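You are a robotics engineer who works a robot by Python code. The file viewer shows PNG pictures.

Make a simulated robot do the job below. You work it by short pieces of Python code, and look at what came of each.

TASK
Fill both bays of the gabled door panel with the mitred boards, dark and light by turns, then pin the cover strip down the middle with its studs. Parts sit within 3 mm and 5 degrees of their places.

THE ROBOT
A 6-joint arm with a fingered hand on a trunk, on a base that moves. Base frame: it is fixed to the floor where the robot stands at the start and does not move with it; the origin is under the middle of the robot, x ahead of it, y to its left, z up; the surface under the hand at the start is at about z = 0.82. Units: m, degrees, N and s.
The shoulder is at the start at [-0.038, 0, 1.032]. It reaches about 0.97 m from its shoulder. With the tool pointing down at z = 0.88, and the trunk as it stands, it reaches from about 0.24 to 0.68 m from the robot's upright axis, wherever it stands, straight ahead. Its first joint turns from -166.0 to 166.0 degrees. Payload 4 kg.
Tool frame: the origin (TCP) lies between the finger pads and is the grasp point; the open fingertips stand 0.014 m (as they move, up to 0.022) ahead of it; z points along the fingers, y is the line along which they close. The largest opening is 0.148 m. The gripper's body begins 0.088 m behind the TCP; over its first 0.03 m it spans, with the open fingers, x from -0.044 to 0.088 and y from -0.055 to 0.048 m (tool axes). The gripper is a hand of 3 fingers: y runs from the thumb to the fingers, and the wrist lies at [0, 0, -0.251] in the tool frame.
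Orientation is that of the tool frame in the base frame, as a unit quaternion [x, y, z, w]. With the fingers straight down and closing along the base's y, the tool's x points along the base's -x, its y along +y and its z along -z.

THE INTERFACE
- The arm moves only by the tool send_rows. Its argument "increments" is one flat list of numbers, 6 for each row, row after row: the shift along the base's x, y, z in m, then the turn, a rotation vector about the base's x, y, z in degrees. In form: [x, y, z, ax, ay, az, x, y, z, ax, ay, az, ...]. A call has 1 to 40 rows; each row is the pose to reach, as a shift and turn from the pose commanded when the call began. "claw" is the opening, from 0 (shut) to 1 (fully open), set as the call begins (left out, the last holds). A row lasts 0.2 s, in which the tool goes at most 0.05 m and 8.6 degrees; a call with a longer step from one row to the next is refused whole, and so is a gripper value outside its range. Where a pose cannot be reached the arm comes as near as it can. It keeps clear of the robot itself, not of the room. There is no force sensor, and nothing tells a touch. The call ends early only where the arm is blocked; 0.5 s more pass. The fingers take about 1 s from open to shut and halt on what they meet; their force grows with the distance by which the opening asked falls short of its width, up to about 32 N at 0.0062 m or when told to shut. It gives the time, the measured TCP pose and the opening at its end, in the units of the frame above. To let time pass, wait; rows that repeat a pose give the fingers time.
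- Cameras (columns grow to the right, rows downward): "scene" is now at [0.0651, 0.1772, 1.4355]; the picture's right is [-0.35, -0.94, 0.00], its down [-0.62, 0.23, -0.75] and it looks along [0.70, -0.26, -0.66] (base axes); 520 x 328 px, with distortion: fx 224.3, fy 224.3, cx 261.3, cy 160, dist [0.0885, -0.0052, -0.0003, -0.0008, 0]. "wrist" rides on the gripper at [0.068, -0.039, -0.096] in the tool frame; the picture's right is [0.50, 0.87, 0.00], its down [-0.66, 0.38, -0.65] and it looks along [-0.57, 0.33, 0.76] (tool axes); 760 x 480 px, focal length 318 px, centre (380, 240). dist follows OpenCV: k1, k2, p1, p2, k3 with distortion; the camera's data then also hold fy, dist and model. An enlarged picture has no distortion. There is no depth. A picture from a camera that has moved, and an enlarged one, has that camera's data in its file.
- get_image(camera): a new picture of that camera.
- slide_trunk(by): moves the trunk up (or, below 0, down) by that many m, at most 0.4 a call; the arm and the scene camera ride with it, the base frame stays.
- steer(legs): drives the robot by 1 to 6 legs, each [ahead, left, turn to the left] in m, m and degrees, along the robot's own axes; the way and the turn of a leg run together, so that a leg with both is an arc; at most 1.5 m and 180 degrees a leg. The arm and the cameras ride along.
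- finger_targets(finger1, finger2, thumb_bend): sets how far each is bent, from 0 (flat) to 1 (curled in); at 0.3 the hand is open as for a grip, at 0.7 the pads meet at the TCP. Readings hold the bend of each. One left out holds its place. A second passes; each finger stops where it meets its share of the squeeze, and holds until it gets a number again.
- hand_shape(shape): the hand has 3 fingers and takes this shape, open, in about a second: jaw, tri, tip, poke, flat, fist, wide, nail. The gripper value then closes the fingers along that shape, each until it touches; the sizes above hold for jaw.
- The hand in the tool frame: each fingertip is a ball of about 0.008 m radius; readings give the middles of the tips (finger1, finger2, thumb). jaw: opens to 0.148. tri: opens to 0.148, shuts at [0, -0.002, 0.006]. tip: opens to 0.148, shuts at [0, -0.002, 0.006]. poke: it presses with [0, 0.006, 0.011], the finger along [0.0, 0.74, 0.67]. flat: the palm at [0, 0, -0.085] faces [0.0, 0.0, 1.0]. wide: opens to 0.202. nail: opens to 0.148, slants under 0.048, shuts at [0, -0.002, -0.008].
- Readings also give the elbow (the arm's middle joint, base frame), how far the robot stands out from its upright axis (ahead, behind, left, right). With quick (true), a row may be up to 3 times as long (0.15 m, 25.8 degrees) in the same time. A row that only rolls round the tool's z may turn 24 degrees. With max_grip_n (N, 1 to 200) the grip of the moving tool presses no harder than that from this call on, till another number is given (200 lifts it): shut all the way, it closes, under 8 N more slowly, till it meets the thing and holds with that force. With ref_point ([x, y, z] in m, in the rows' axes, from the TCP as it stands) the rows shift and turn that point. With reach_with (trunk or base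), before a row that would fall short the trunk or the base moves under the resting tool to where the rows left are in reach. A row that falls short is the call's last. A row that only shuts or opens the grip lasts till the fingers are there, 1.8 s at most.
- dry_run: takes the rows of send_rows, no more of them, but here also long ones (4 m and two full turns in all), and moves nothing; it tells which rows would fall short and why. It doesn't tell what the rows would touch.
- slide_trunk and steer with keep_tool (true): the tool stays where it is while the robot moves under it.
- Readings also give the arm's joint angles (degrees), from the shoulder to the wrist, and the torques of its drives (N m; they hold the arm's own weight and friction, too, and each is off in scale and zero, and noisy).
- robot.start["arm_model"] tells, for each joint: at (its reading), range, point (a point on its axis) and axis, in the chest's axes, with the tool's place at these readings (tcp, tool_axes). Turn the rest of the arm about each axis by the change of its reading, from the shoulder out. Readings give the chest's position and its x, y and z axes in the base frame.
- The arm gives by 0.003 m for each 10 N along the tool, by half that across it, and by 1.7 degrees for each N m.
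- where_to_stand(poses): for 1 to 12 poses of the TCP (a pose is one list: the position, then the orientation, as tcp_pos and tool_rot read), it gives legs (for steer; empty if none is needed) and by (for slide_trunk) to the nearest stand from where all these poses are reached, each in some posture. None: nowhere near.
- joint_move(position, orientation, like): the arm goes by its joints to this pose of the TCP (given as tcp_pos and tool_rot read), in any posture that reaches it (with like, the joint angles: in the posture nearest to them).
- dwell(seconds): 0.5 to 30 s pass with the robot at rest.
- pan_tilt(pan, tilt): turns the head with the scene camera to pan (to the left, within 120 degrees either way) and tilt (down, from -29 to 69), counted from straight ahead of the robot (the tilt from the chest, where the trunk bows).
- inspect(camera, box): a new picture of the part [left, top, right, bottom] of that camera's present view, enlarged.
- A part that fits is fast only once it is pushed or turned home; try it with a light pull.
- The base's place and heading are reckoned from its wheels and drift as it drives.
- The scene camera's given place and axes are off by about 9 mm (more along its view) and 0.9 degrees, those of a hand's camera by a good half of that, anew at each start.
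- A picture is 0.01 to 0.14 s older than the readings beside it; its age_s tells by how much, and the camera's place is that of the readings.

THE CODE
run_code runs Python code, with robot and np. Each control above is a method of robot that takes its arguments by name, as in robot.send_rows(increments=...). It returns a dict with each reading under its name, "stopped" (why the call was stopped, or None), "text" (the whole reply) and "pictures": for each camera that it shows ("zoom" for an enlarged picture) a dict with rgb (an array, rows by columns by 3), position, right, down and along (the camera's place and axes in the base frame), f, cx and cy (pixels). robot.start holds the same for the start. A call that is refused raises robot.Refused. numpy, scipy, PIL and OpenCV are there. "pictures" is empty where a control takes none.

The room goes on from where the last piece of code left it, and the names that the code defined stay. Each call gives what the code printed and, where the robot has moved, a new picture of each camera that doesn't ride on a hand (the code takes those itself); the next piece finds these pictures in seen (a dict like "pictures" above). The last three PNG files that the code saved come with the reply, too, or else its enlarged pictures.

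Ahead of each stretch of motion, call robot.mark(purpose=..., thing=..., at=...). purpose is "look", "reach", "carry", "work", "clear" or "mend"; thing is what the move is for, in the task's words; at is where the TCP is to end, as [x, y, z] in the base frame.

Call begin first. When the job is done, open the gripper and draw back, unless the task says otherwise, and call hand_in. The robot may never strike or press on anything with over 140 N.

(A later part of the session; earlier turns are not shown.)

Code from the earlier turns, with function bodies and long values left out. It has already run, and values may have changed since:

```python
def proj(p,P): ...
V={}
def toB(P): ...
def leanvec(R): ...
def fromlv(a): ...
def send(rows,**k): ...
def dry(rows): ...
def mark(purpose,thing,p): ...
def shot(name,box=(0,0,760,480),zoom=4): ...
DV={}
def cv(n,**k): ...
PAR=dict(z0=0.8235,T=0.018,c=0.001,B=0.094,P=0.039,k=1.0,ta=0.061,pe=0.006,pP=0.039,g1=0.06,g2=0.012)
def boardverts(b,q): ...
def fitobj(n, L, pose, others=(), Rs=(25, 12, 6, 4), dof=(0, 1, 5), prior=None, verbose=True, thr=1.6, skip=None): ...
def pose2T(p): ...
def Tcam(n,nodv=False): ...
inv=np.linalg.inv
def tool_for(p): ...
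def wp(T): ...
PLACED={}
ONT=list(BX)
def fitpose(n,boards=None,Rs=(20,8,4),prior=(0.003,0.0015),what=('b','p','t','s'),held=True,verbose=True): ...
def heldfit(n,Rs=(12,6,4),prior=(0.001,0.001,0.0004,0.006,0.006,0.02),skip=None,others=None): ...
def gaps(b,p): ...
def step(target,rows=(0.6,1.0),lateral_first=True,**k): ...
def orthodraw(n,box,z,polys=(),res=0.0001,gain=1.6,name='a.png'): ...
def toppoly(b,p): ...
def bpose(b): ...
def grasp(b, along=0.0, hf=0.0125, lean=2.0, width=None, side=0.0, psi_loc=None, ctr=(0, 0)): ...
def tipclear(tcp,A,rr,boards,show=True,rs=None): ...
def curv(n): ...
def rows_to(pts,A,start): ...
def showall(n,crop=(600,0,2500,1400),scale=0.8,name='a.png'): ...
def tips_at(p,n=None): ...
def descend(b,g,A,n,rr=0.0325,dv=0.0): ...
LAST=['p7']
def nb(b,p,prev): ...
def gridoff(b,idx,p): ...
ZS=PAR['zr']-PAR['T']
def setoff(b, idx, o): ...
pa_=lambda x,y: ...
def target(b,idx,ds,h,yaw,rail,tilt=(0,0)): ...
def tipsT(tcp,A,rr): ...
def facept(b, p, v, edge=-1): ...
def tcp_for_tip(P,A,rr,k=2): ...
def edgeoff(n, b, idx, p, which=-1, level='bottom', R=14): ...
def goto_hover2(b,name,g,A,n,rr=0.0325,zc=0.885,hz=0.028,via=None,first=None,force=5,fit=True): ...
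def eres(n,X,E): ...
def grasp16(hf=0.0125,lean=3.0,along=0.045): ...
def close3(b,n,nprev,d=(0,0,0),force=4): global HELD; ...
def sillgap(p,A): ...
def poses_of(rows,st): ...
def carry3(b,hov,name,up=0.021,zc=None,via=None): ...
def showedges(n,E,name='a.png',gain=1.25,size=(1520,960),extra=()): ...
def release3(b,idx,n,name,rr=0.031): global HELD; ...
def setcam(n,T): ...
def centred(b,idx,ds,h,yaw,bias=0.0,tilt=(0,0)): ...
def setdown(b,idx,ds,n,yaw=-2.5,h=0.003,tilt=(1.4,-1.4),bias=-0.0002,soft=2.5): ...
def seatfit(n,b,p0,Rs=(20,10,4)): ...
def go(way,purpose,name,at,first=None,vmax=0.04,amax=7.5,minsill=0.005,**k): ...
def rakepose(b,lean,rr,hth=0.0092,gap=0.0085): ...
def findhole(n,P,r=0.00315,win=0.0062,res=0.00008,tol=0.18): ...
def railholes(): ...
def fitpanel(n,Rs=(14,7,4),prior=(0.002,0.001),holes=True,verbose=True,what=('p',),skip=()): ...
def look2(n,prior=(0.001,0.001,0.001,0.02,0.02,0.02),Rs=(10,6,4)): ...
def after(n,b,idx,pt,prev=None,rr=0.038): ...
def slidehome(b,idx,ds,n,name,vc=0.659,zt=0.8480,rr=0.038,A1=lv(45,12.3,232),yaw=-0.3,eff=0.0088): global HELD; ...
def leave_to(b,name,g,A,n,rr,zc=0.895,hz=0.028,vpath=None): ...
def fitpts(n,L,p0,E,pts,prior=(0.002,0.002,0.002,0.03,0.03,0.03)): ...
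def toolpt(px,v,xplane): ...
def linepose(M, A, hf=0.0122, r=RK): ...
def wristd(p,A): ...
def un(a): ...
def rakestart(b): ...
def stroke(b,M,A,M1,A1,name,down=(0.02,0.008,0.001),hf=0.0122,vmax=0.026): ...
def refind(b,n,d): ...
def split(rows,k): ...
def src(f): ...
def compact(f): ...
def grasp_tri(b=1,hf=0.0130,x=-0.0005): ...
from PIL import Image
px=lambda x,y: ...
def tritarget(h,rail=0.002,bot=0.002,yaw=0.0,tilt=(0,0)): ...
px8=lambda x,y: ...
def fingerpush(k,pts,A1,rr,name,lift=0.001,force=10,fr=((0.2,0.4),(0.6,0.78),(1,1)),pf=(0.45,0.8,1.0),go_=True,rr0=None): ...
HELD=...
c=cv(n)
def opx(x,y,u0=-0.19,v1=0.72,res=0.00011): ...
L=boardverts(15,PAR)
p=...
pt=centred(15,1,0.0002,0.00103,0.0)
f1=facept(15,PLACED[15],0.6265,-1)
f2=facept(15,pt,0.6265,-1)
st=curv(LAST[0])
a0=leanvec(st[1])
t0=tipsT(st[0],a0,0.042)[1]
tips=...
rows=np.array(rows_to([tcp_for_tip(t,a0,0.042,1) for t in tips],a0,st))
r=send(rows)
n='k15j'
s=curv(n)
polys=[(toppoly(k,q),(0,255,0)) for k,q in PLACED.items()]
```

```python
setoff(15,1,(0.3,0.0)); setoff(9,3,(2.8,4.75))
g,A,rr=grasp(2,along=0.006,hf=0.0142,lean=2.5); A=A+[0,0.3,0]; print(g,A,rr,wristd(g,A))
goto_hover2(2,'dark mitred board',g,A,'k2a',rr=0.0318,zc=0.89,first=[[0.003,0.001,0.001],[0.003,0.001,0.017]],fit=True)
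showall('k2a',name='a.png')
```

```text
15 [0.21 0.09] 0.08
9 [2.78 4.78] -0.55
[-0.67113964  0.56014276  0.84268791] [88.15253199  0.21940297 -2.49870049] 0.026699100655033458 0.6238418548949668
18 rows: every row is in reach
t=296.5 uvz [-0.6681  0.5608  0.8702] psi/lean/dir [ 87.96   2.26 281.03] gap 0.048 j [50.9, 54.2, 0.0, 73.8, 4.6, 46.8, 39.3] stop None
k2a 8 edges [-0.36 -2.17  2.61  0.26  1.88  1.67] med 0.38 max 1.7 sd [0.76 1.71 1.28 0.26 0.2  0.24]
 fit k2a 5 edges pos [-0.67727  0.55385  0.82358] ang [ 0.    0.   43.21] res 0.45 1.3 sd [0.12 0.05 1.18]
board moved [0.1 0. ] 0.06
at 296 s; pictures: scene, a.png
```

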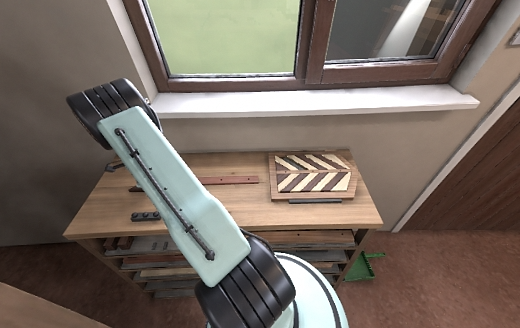

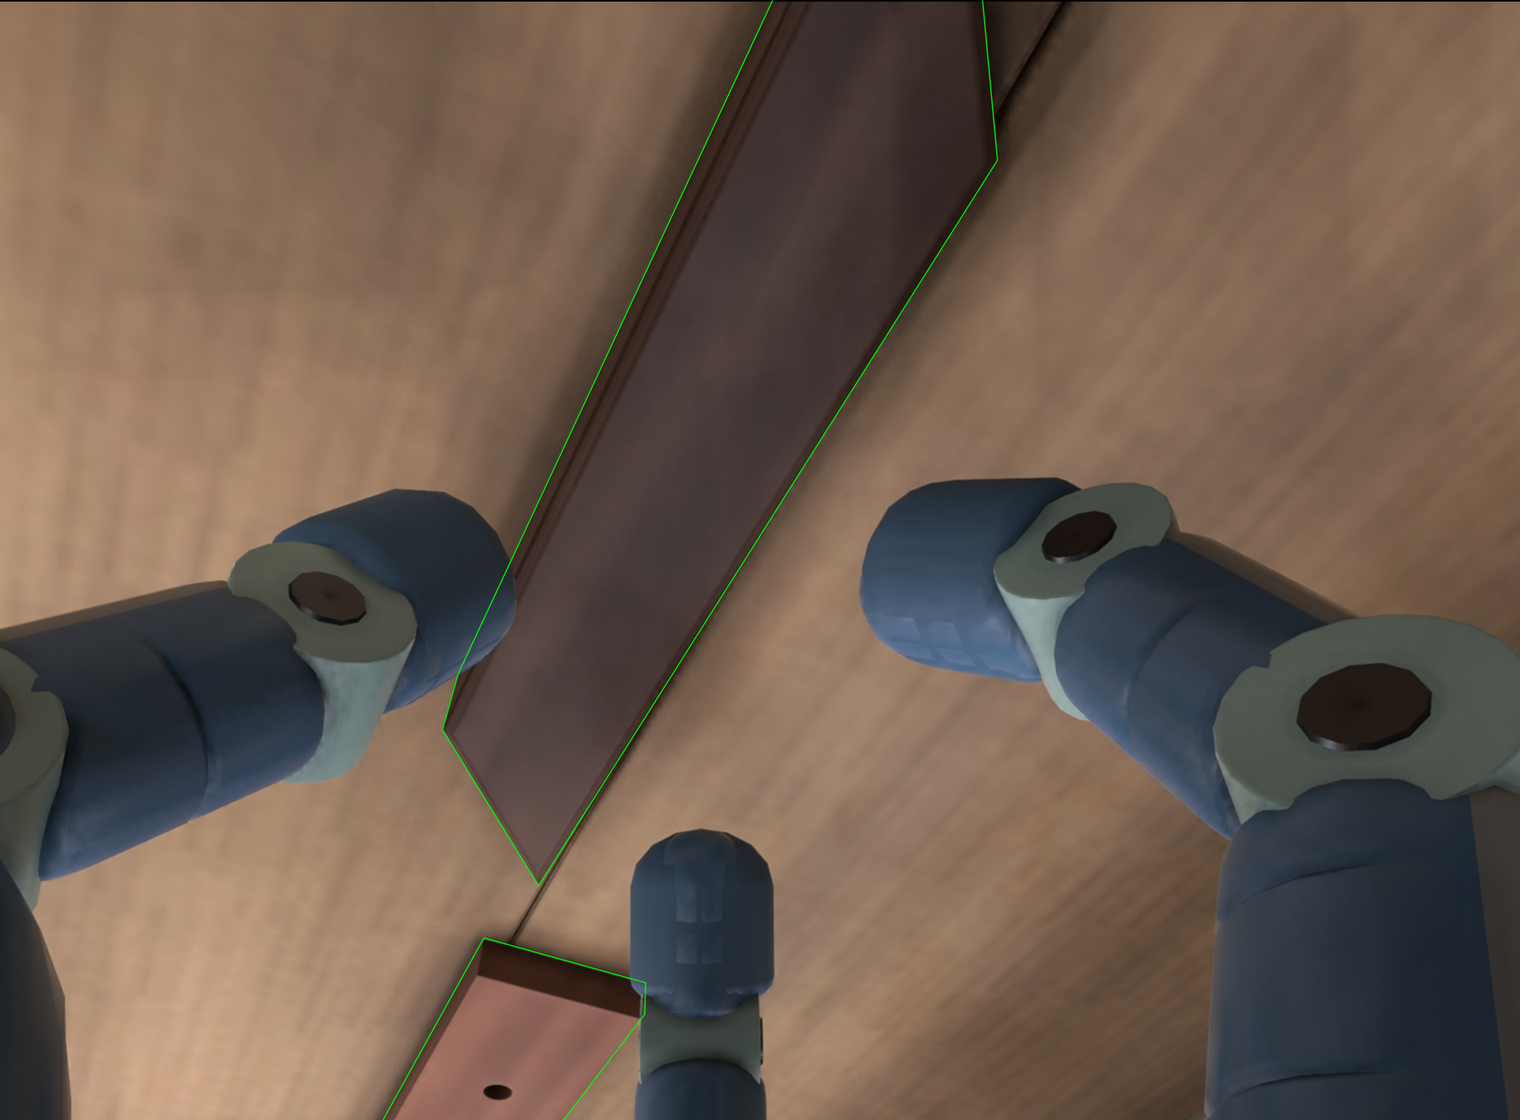

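```python
g,A,rr=grasp(2,along=0.006,hf=0.0146,lean=2.5); A=A+[0,0.3,0]; print(curv('k2a')[0],leanvec(curv('k2a')[1]))
err=descend(2,g,A,'k2b',dv=0.0006,rr=0.0318); print(err)
showall('k2b',name='a.png')
```

```text
[-0.66685832  0.5613532   0.87174512] [87.94222737  0.55129323 -2.03572817]
[('f1', np.float64(14.4), [(2, np.float64(1.5)), ('strip', np.float64(131.3))]), ('f2', np.float64(14.1), [(2, np.float64(1.4)), ('strip', np.float64(76.3))]), ('th', np.float64(12.2), [(2, np.float64(2.7)), ('strip', np.float64(110.6))])]
t=297.6 uvz [-0.6732  0.5608  0.8423] psi/lean/dir [ 88.07   2.57 271.47] gap 0.048 j [50.0, 57.6, 0.0, 72.2, 3.6, 44.8, 40.7] stop None
[1.09, -16.87, -0.31, -7.07, 0.05, 0.02, 0.04]
k2b 3 edges [ 0.32 -0.86  1.36  0.2  -0.68 -0.49] med 0.22 max 0.5 sd [2.76 2.45 2.14 0.34 0.46 0.19]
err [-3.3 -2.2 -0.5] [-0.13 -0.22 -0.09]
[('f1', np.float64(13.8), [(2, np.float64(-0.7)), ('strip', np.float64(134.5))]), ('f2', np.float64(13.7), [(2, np.float64(-0.9)), ('strip', np.float64(79.5))]), ('th', np.float64(11.6), [(2, np.float64(5.0)), ('strip', np.float64(114.4))])]
[0.00329358 0.00216886 0.00050449]
at 298 s; pictures: scene, a.png
```

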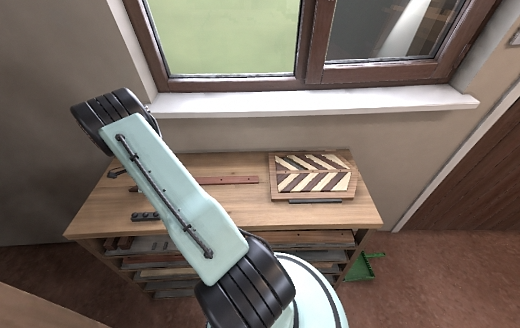

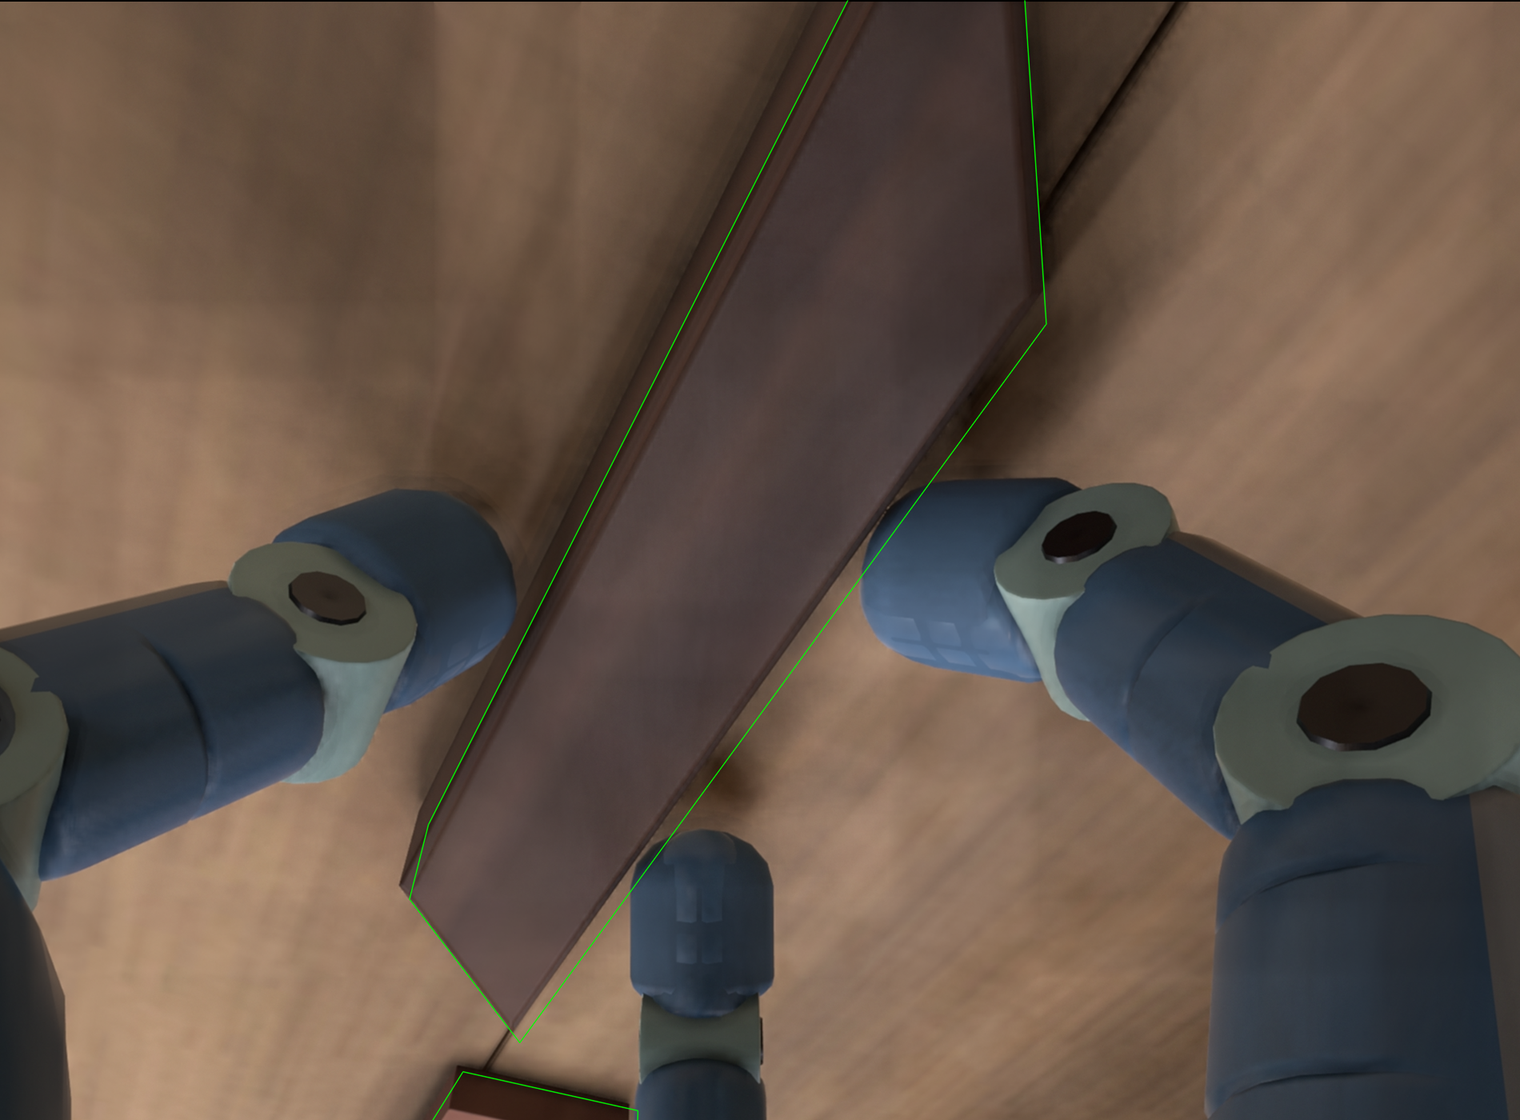

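```python
DV['k2b']=DV['k2a'].copy(); fitpose('k2b',Rs=(24,10,5,4),what=('b','p','t','s'))
s=curv('k2b'); gg=g+fromlv(A).apply([0,0.0006,0]); err=gg-s[0]; print(err*1000,leanvec(s[1])); tipclear(s[0],leanvec(s[1]),0.0318,ONT)
showall('k2b',name='a.png')
```

```text
k2b 8 edges [ 0.72 -0.9   2.25  1.01  1.62  1.69] med 0.28 max 1.1 sd [1.55 2.18 1.72 0.31 0.28 0.15]
[ 0.92153462 -0.02494616  0.58419564] [ 8.80415081e+01  4.24264736e-02 -2.60492270e+00]
[('f1', np.float64(13.7), [(2, np.float64(1.5)), ('strip', np.float64(132.1))]), ('f2', np.float64(13.6), [(2, np.float64(1.3)), ('strip', np.float64(77.1))]), ('th', np.float64(11.5), [(2, np.float64(2.7)), ('strip', np.float64(111.5))])]
at 298 s; pictures: a.png
```

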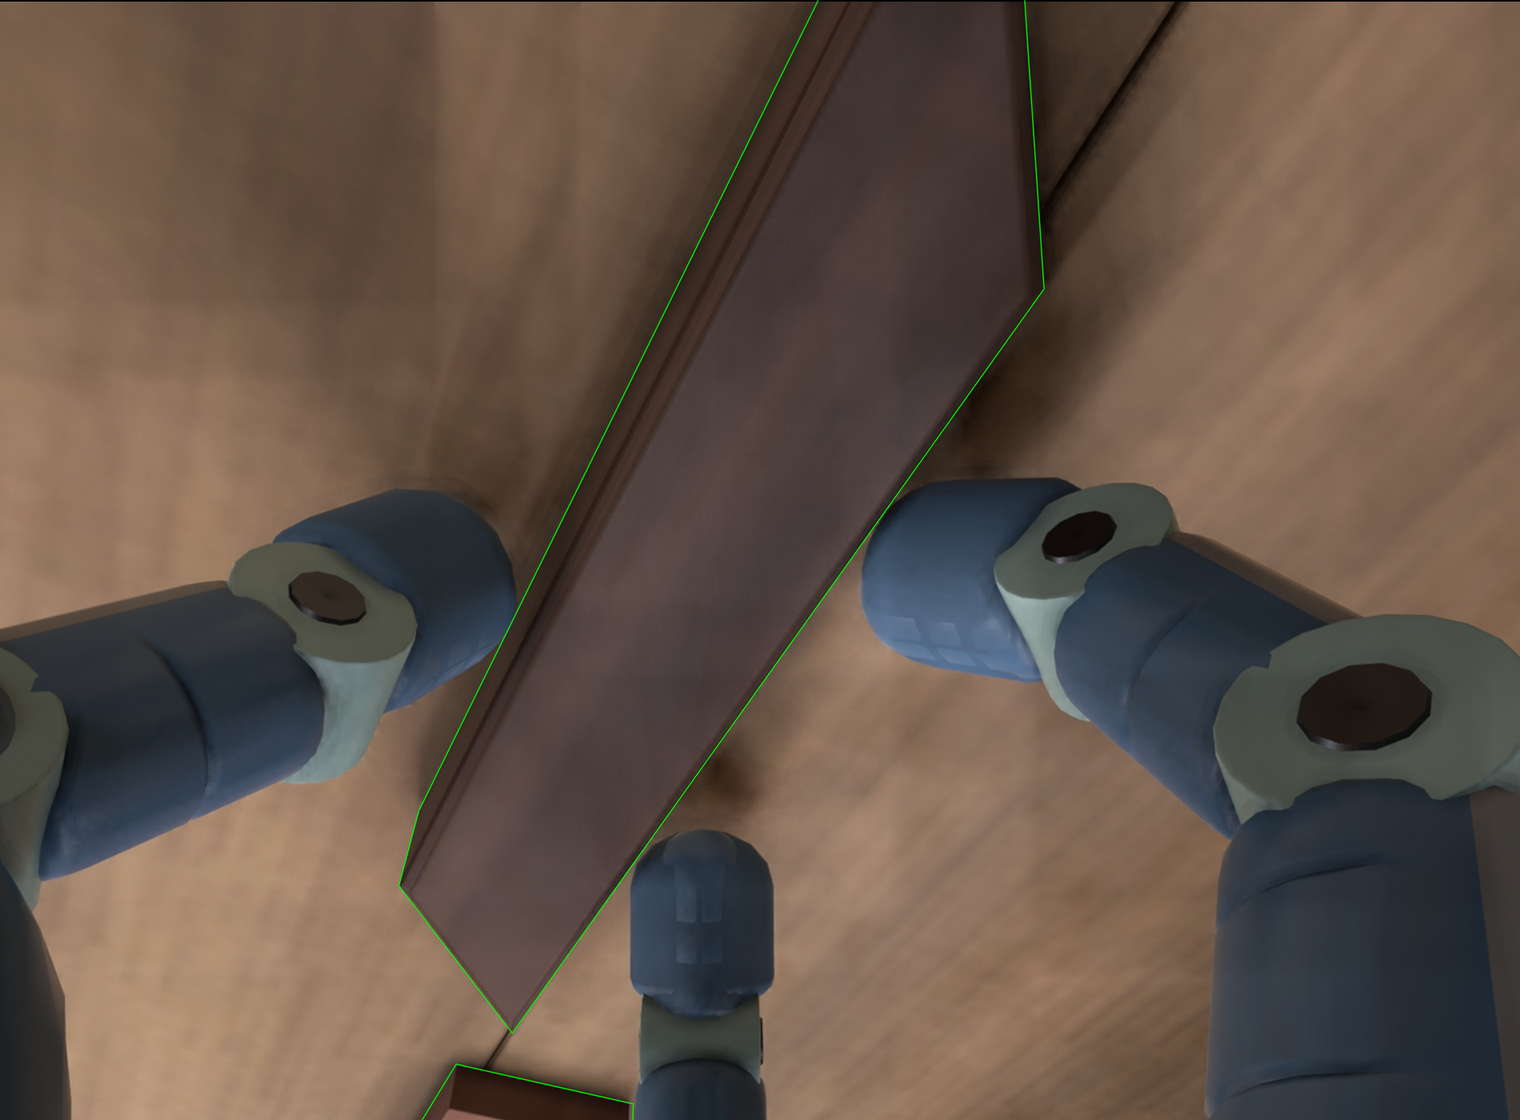

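```python
p=close3(2,'k2c','k2b'); print(p)
hov=centred(2,2,0.0025,0.026,-0.7); Th=tool_for(hov); print(gaps(2,hov),gridoff(2,2,hov),wp(Th), sillgap(*wp(Th)),tips_at(hov).round(4))
showall('k2c',name='a.png')
```

```text
t=298.9 uvz [-0.6733  0.5609  0.8424] psi/lean/dir [ 88.07   2.57 271.47] gap 0.0355 j [50.0, 57.5, 0.0, 72.2, 3.6, 44.9, 40.7] stop None
[[0.0231, 0.0127, 0.0059], [-0.0183, 0.0128, 0.0068], [0.0001, -0.0286, 0.0066]] [1.29, -17.05, -0.26, -6.85, 0.09, -0.03, 0.0]
t=299.6 uvz [-0.6733  0.5608  0.8421] psi/lean/dir [ 87.96   2.58 271.42] gap 0.0333 j [50.0, 57.6, 0.0, 72.2, 3.6, 44.9, 40.7] stop None
[[0.0175, 0.0118, 0.004], [-0.0132, 0.0098, 0.0053], [0.0001, -0.0286, 0.0066]] [1.42, -17.42, -0.23, -6.94, 0.0, -0.06, 0.03]
k2c 3 edges [-0.22  0.44 -0.28  0.83  0.83  0.41] med 0.24 max 0.8 sd [1.41 1.4  1.4  0.37 0.39 0.71]
 fit k2c 4 edges pos [-0.6771   0.55327  0.82336] ang [ 1.25  0.46 41.06] res 0.84 2.5 sd [ 0.2   0.09  0.39 13.83  7.03  1.82]
tips above bottom [np.float64(0.0161), np.float64(0.0147), np.float64(0.0117)] piece in tool [ 0.0036 -0.0078  0.0192]
[-0.67710491  0.55327019  0.82336219  0.02185731  0.00807036  0.71666738]
{'rail': array([0.61, 1.08]), 'outer': array([0.61, 1.08]), 'h': array([26., 26., 26., 26.]), 'yaw': np.float64(-0.7)} [1.24459823 3.75584248] (array([-0.08549275,  0.66048266,  0.87788374]), array([47.77002211, -1.23171948, -0.69893771])) 0.004634758623583063 [[-0.0904  0.681   0.874 ]
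 [-0.069   0.6589  0.8729]
 [-0.1046  0.6395  0.8706]]
at 300 s; pictures: scene, a.png
```

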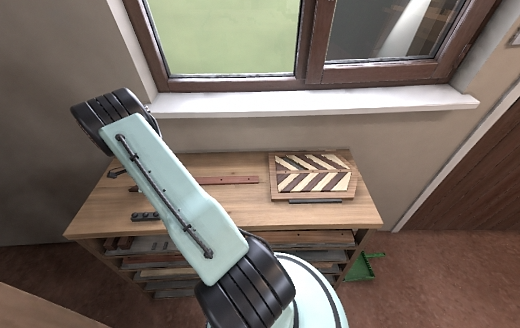

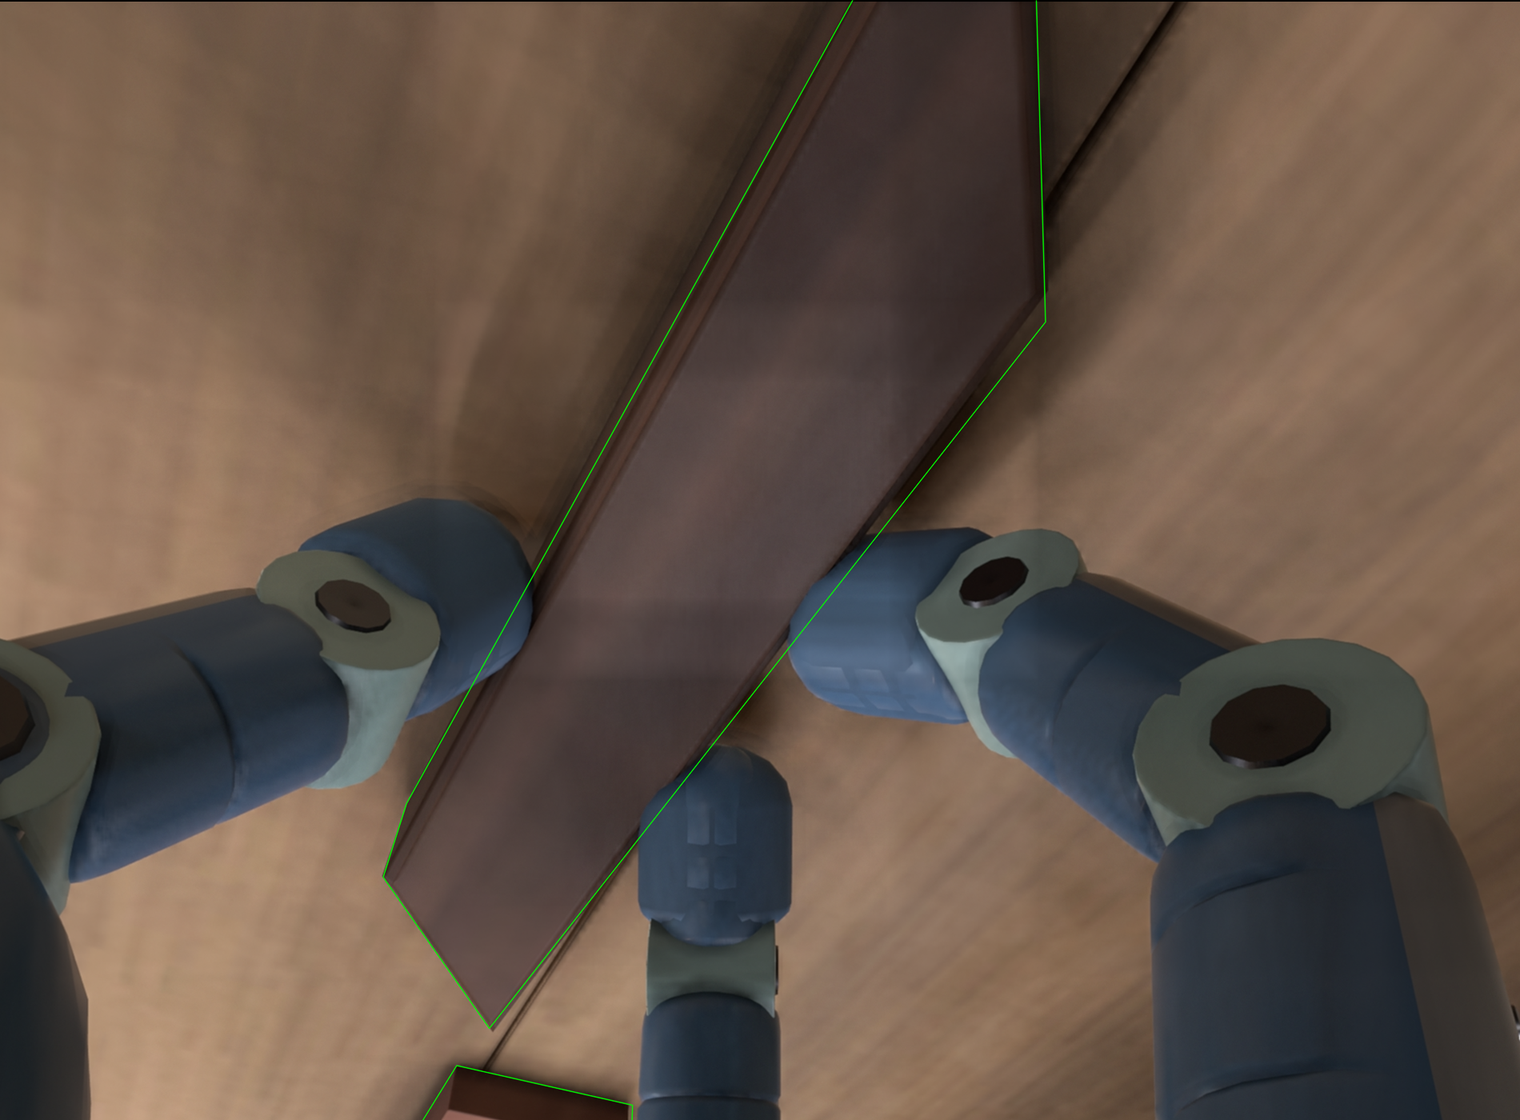

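```python
L=boardverts(2,PAR); DV['k2c']=DV['k2b'].copy()
im=V['k2c']['rgb'][0:1340,1000:2000].astype(float); im=np.clip(255*(im/255*2.4)**0.8,0,255).astype(np.uint8)
Image.fromarray(im).save('a.png')
pts=[(4,px8(384,877)),(5,px8(492,1029)),(6,px8(1043,292))]
p=fitpts('k2c',L,bpose(2),[],pts,prior=(0.002,0.002,0.0006,0.04,0.01,0.03)); print(p[:3],np.degrees(p[3:]))
p=fitobj('k2c',L,p,Rs=(6,4,3),dof=range(6),prior=(0.001,0.001,0.0006,0.03,0.01,0.02))
HELD['T']=inv(Tcam('k2c'))@pose2T(p); HELD['p']=p; HELD['n']='k2c'
Tb=inv(pose2T(p)); print([(Tb@np.r_[t,1])[:3].round(4) for t in tips_at(p)])
showall('k2c',name='b.png')
```

```text
[-1.  -0.2  1.   0.1  0.1  0.1 -0.1 -0.5 -0.6  0.2 -0.3 -0.9]
[-0.67747074  0.55288057  0.82319054] [ 0.52460508 -0.15914497 41.74168663]
 fit k2c 5 edges pos [-0.67757  0.55302  0.82373] ang [ 1.57 -0.05 41.8 ] res 0.35 0.8 sd [ 0.15  0.07  0.27 11.45  4.11  1.53]
[array([0.0051, 0.0232, 0.0147]), array([0.0259, 0.0005, 0.0133]), array([-0.0102, -0.018 ,  0.0114])]
at 300 s; pictures: a.png, b.png
```

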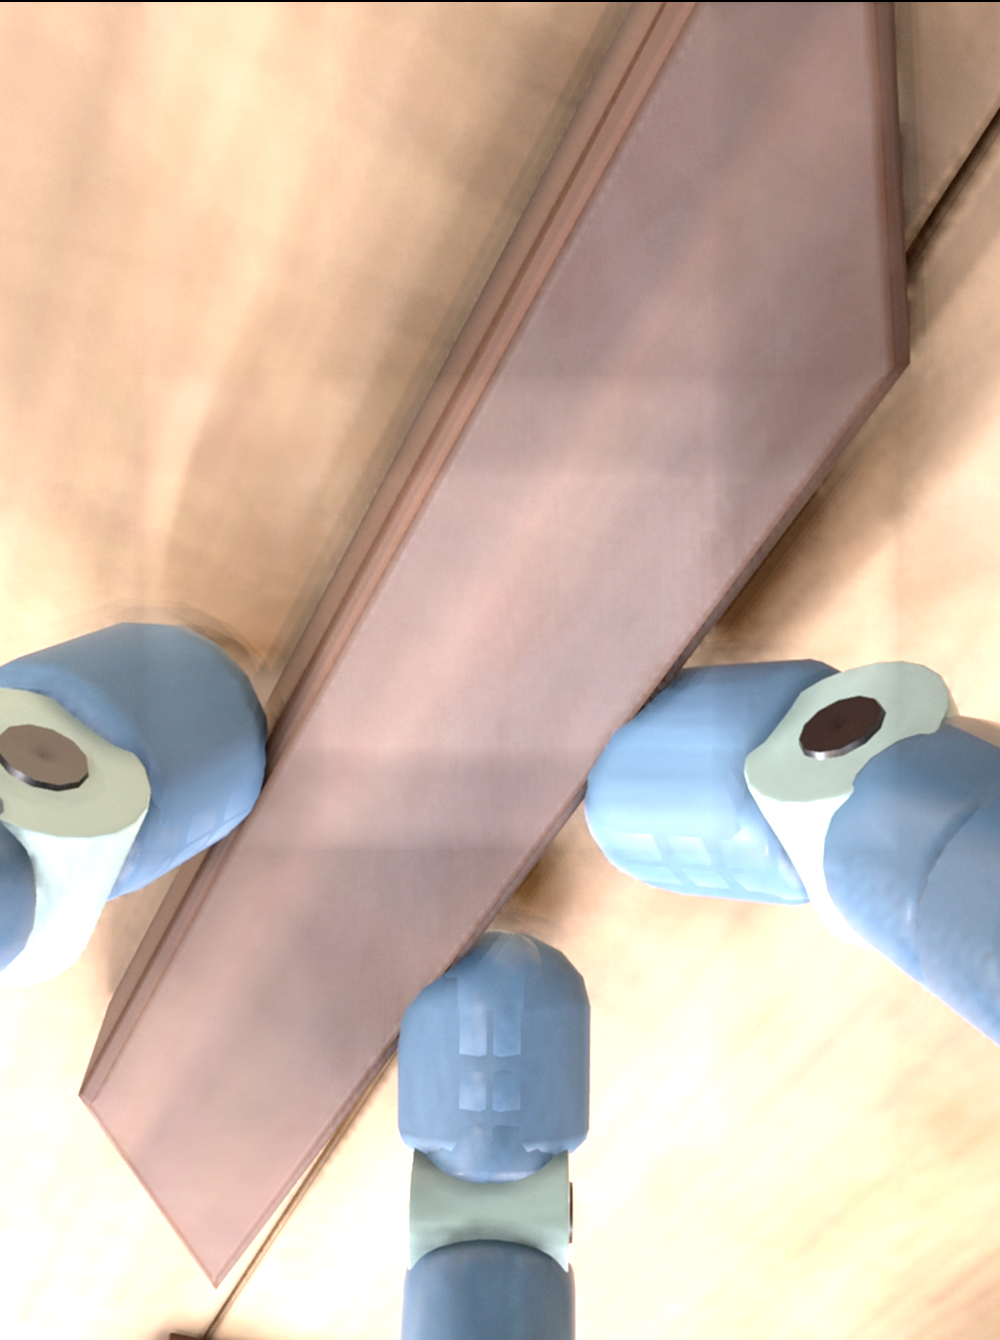

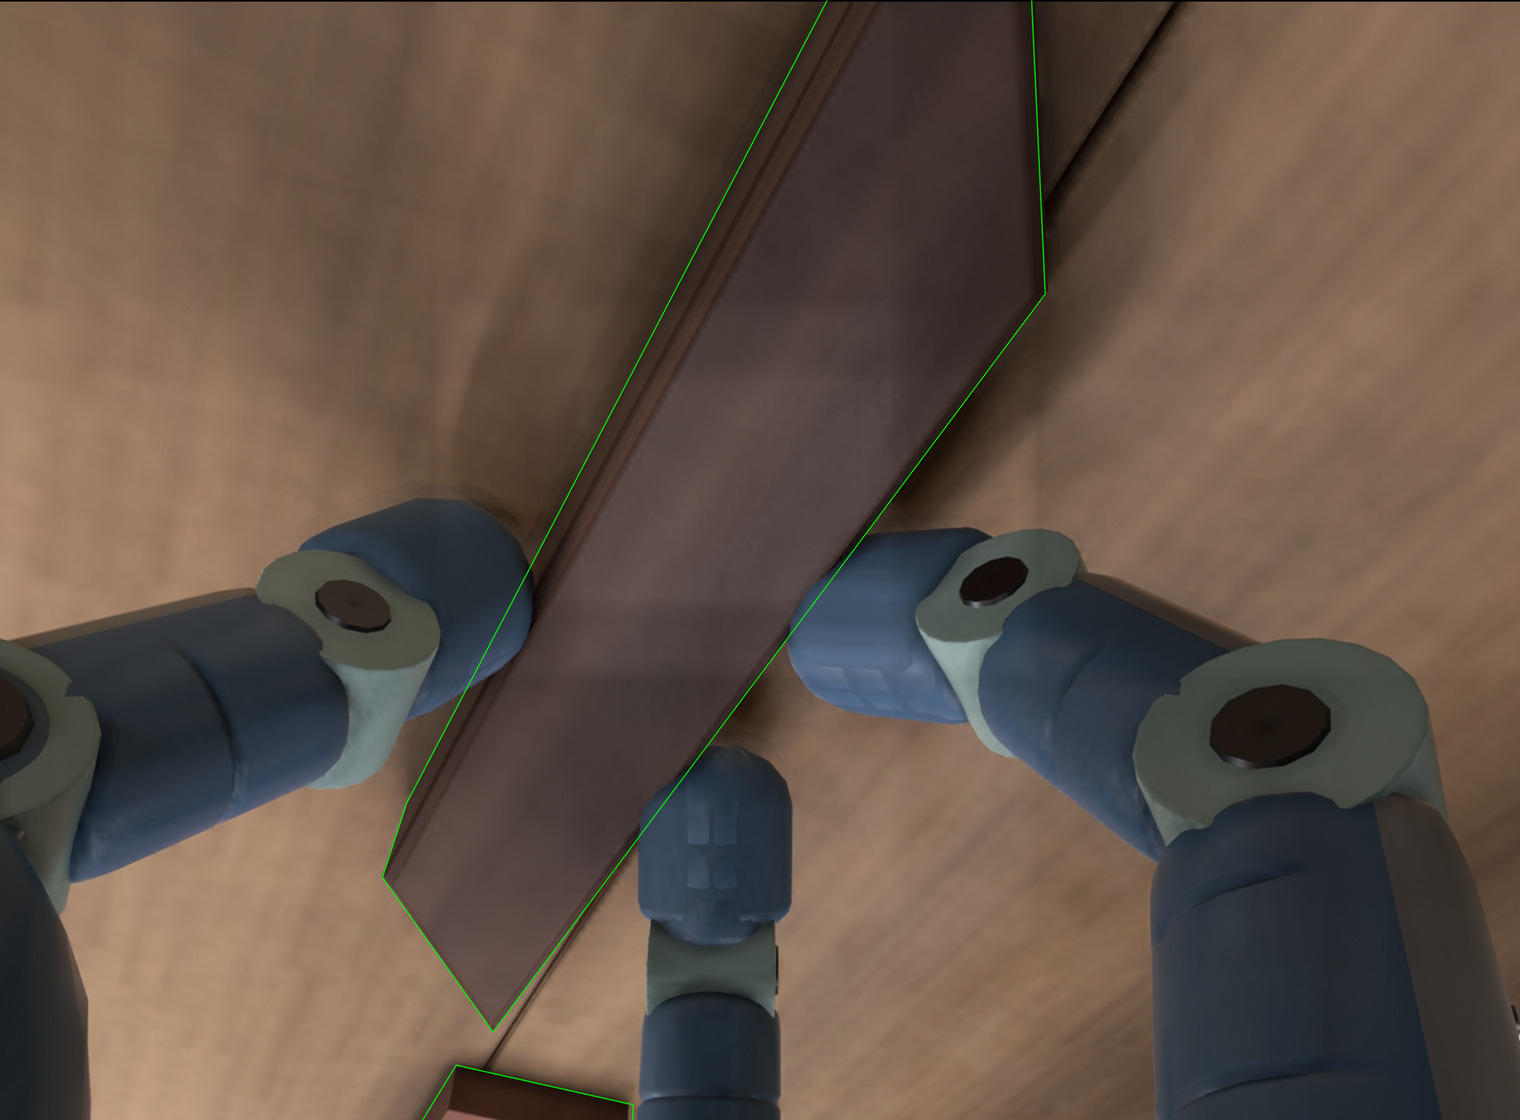

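```python
hov=centred(2,2,0.0025,0.026,-0.7,tilt=(0.4,-0.2)); Th=tool_for(hov); print(wp(Th), sillgap(*wp(Th)))
mark('carry','dark mitred board',wp(Th)[0]-[0,0,0.012])
r=send([np.r_[toB([0,0,z]),0,0,0] for z in (0.006,0.015,0.022)]); print(r['fingertips'],r['joint torques'])
n='k2d'; shot(n,box=(0,0,760,400)); DV[n]=DV['k2c'].copy(); LAST[0]=n
p=heldfit(n,Rs=(12,6,4),prior=(0.002,0.002,0.001,0.03,0.03,0.03))
Tb=inv(pose2T(p)); print([(Tb@np.r_[t,1])[:3].round(4) for t in tips_at(p)])
showall(n,name='a.png')
```

```text
(array([-0.08350517,  0.65983218,  0.87697286]), array([46.86408502, -0.80743807, -1.23008225])) 0.00690223498792953
t=300.6 uvz [-0.6747  0.5604  0.864 ] psi/lean/dir [ 88.07   2.54 269.05] gap 0.0332 j [50.1, 55.3, 0.0, 72.9, 3.5, 46.4, 40.7] stop None
[[0.0194, 0.0111, 0.0044], [-0.0132, 0.0098, 0.0053], [0.0001, -0.0286, 0.0066]] [1.55, -17.01, -0.32, -7.53, 0.03, 0.04, -0.01]
 fit k2d 5 edges pos [-0.6786   0.55464  0.84649] ang [ 2.57  0.52 41.97] res 0.1 0.2 sd [ 0.14  0.07  0.3  11.28  4.62  1.48]
  moved in hand [-0.65 -0.45  0.05] [0.99 0.48 0.34]
[array([0.0043, 0.0241, 0.0138]), array([0.0268, 0.0005, 0.0131]), array([-0.0095, -0.0178,  0.0117])]
at 301 s; pictures: scene, a.png
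```

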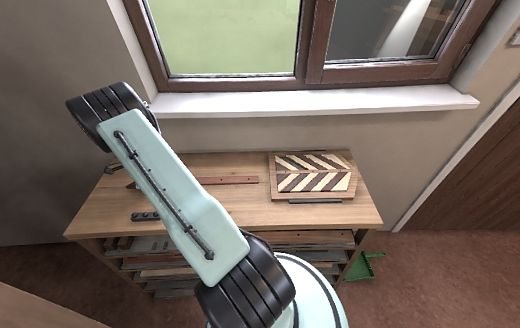

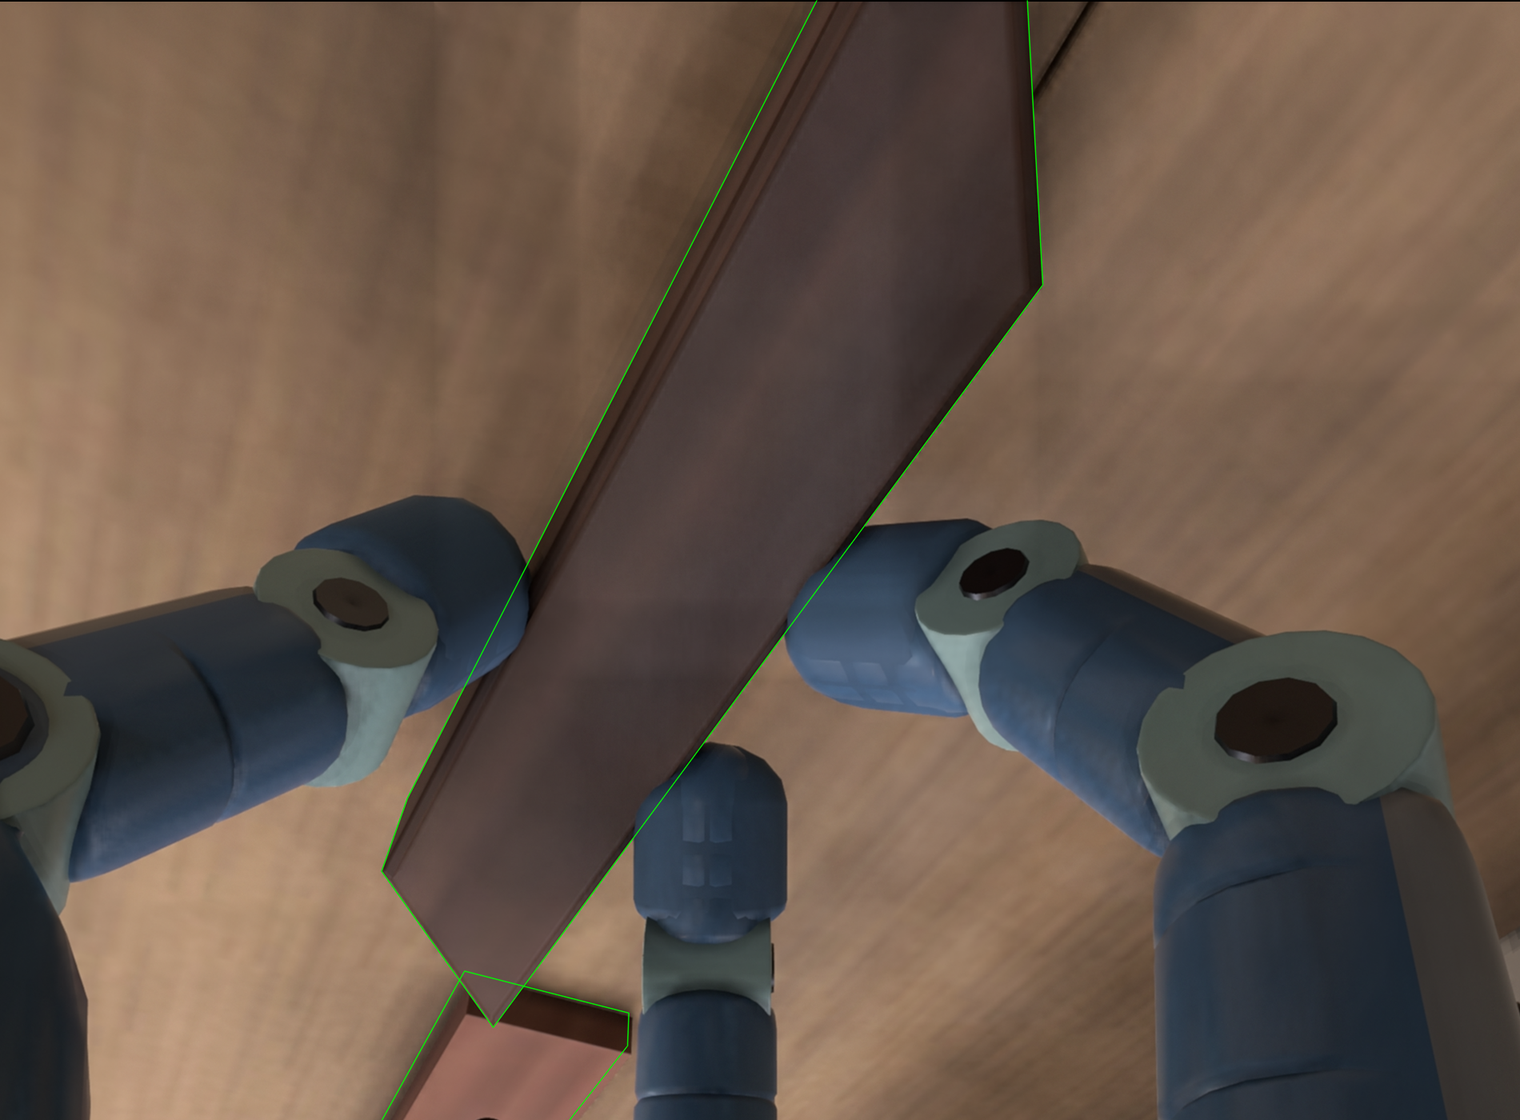

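```python
for t_ in (0.6,0.9,1.2):
    hov=centred(2,2,0.0025,0.025,-0.7,tilt=(t_,-t_)); Th=tool_for(hov); print(t_,wp(Th), round(sillgap(*wp(Th)),4),gaps(2,hov)['h'])
hov=centred(2,2,0.0025,0.025,-0.7,tilt=(1.2,-1.2))
carry3(2,hov,'dark mitred board',up=0.008)
p=look2('k2e',prior=(0.002,0.002,0.001,0.03,0.03,0.03),Rs=(10,6,4))
print(gridoff(2,2,p),tips_at(p).round(4),nb(2,p,15),nb(2,p,9))
showall('k2e',name='a.png')
```

```text
0.6 (array([-0.08274429,  0.6599641 ,  0.87589545]), array([46.5326055 , -0.92176108, -0.36262096])) 0.0042 [24.8 25.2 25.2 24.8]
0.9 (array([-0.08284888,  0.65987236,  0.87596208]), array([46.53114159, -1.22176981, -0.6626027 ])) 0.0052 [24.7 25.3 25.3 24.7]
1.2 (array([-0.08294978,  0.65977528,  0.8760277 ]), array([46.52967755, -1.52178365, -0.96257933])) 0.0062 [24.6 25.4 25.4 24.6]
sill 0.0062 0.0062 [-0.0829  0.6598  0.876 ] [46.53 -1.52 -0.96]
20 rows: every row is in reach
t=305.0 uvz [-0.0842  0.6593  0.8744] psi/lean/dir [ 46.97   1.9  205.05] gap 0.0329 j [107.6, 56.6, 0.0, 79.2, 5.4, 44.8, 22.8] stop None
[[0.0194, 0.0111, 0.0044], [-0.0132, 0.0098, 0.0053], [0.0001, -0.0286, 0.0066]] [1.39, -16.88, -0.32, -6.57, -0.03, -0.12, 0.02]
k2e 6 edges 1 holes [ 1.01 -1.69 -0.7  -0.04 -0.81  0.12] med 0.24 max 0.8 holeres [-0.8  0.5] sd [0.5  0.71 0.77 0.13 0.13 0.09]
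 fit k2e 5 edges pos [-0.09536  0.65529  0.85646] ang [ 0.93 -1.82  1.22] res 0.18 0.4 sd [ 0.12  0.1   0.3  10.9   5.96  1.53]
  moved in hand [-0.25  0.17  0.07] [-0.03 -0.46  0.16]
{'rail': array([-1.18, -0.31]), 'outer': array([2.99, 3.86]), 'h': array([24.2, 25.4, 23.9, 22.6]), 'yaw': np.float64(-1.3)}
[-4.53214324e+00 -2.90130623e-03] [[-0.0916  0.6791  0.8707]
 [-0.0687  0.6559  0.8701]
 [-0.1045  0.6369  0.8675]] [-4.74 -0.09] [6.43 3.9 ]
at 305 s; pictures: scene, a.png
```

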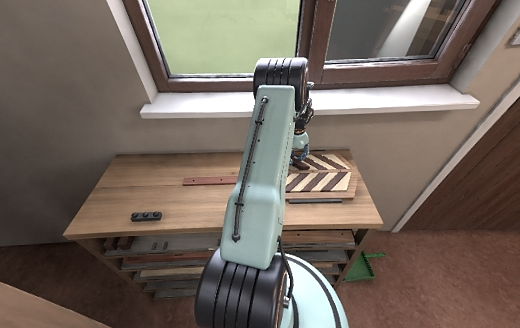

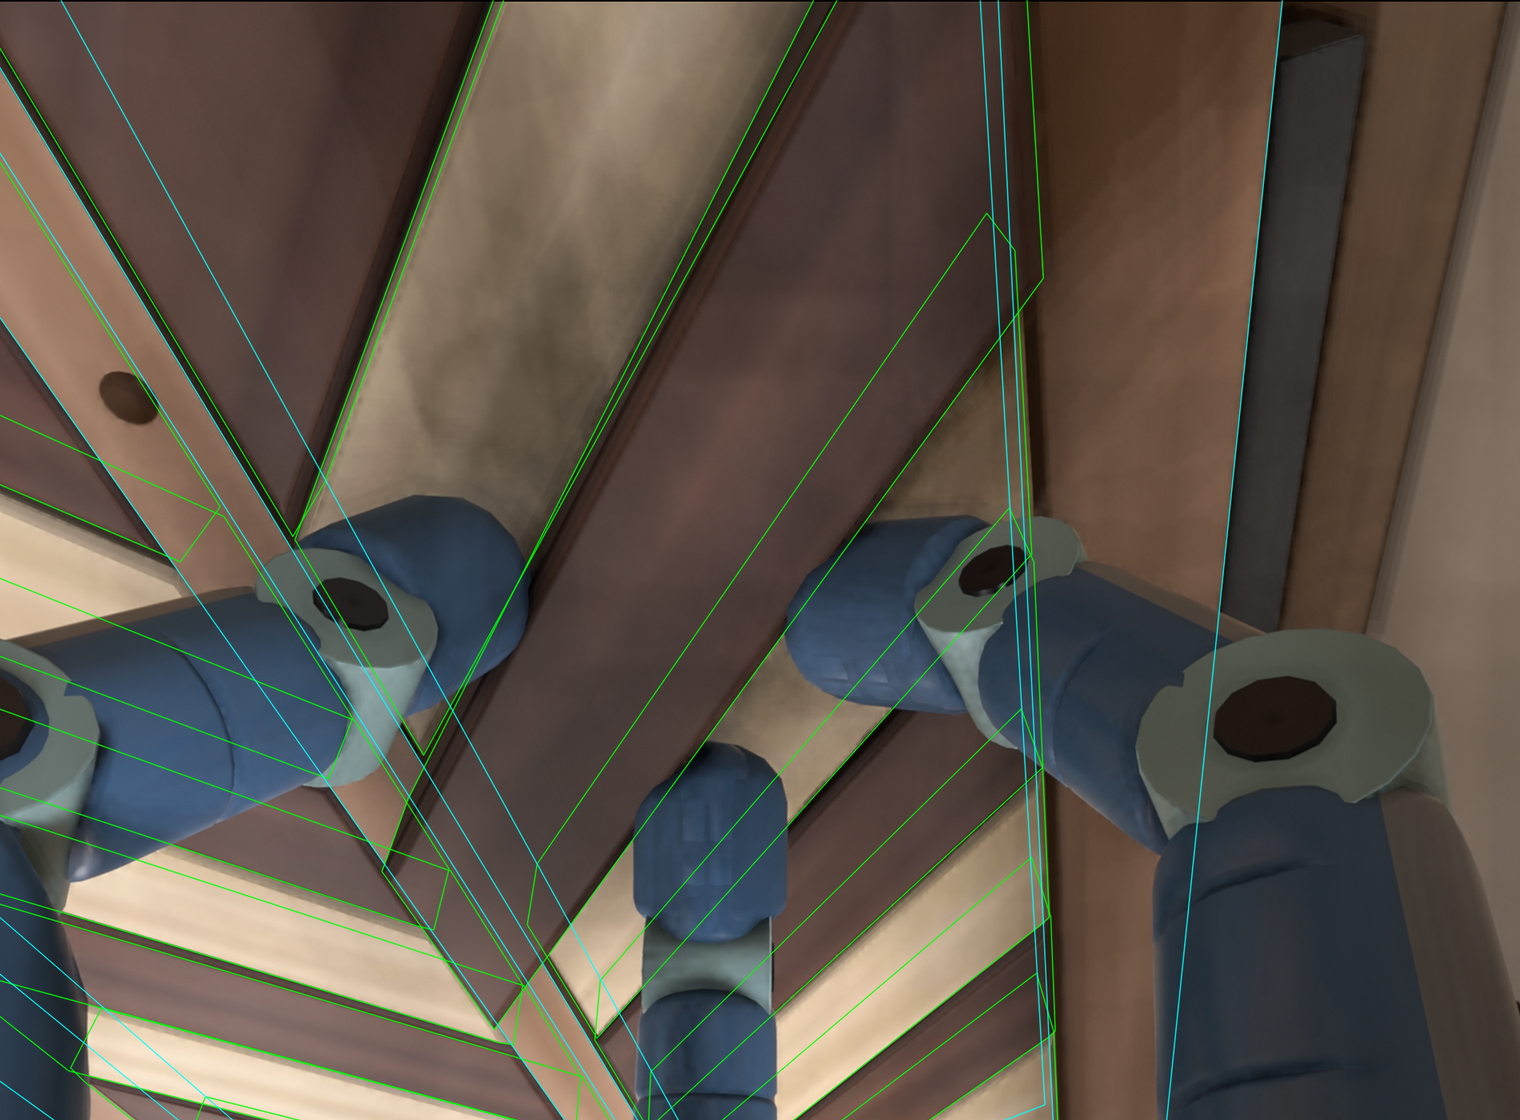

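```python
tg=target(2,2,0.0025,0.0200,-0.7,0.0006,tilt=(0.9,-1.1)); print(gaps(2,tg),nb(2,tg,15),nb(2,tg,9),wp(tool_for(tg)),sillgap(*wp(tool_for(tg))))
r=step(tg,rows=(0.5,0.9,1.0),claw=0.0,max_grip_n=3); print(r['fingertips'],r['joint torques'])
p=look2('k2f',prior=(0.001,0.001,0.001,0.02,0.02,0.02),Rs=(10,6,4))
print(gridoff(2,2,p),tips_at(p).round(4),nb(2,p,15),nb(2,p,9))
showall('k2f',name='a.png')
```

```text
{'rail': array([0.6 , 1.07]), 'outer': array([0.62, 1.09]), 'h': array([19.8, 20.6, 20.2, 19.4]), 'yaw': np.float64(-0.7)} [1.04 3.66] [1.06 0.56] (array([-0.08249992,  0.65964539,  0.87084554]), array([46.37077247, -0.95850938, -0.69989782])) 0.005553244086392281
  cmd [ 2.65  1.98 -4.14] [-0.02  0.73 -0.59]
t=306.1 uvz [-0.0816  0.6616  0.8698] psi/lean/dir [ 46.39   1.6  208.74] gap 0.0334 j [107.9, 57.5, 0.0, 78.2, 6.0, 45.1, 22.6] stop None
[[0.0194, 0.0111, 0.0044], [-0.0132, 0.0098, 0.0053], [0.0001, -0.0286, 0.0066]] [1.62, -17.14, -0.25, -6.68, 0.03, -0.05, 0.0]
k2f 7 edges 1 holes [ 1.11 -0.92 -0.7   0.3   0.43 -0.15] med 0.14 max 0.6 holeres [-0.6  0.5] sd [0.49 0.68 0.76 0.12 0.13 0.08]
 fit k2f 5 edges pos [-0.09314  0.65732  0.8522 ] ang [ 0.74 -1.32  0.68] res 0.12 0.4 sd [0.11 0.1  0.28 9.86 5.69 1.44]
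  moved in hand [ 0.14 -0.19 -0.07] [-0.21  0.07 -0.04]
{'rail': array([0.58, 1.08]), 'outer': array([0.69, 1.19]), 'h': array([19.8, 20.7, 19.7, 18.8]), 'yaw': np.float64(-0.75)}
[0.94021316 3.60683375] [[-0.0892  0.6813  0.8665]
 [-0.0665  0.6579  0.8657]
 [-0.1025  0.6392  0.8634]] [0.73 3.52] [1.33 0.67]
at 306 s; pictures: scene, a.png
```

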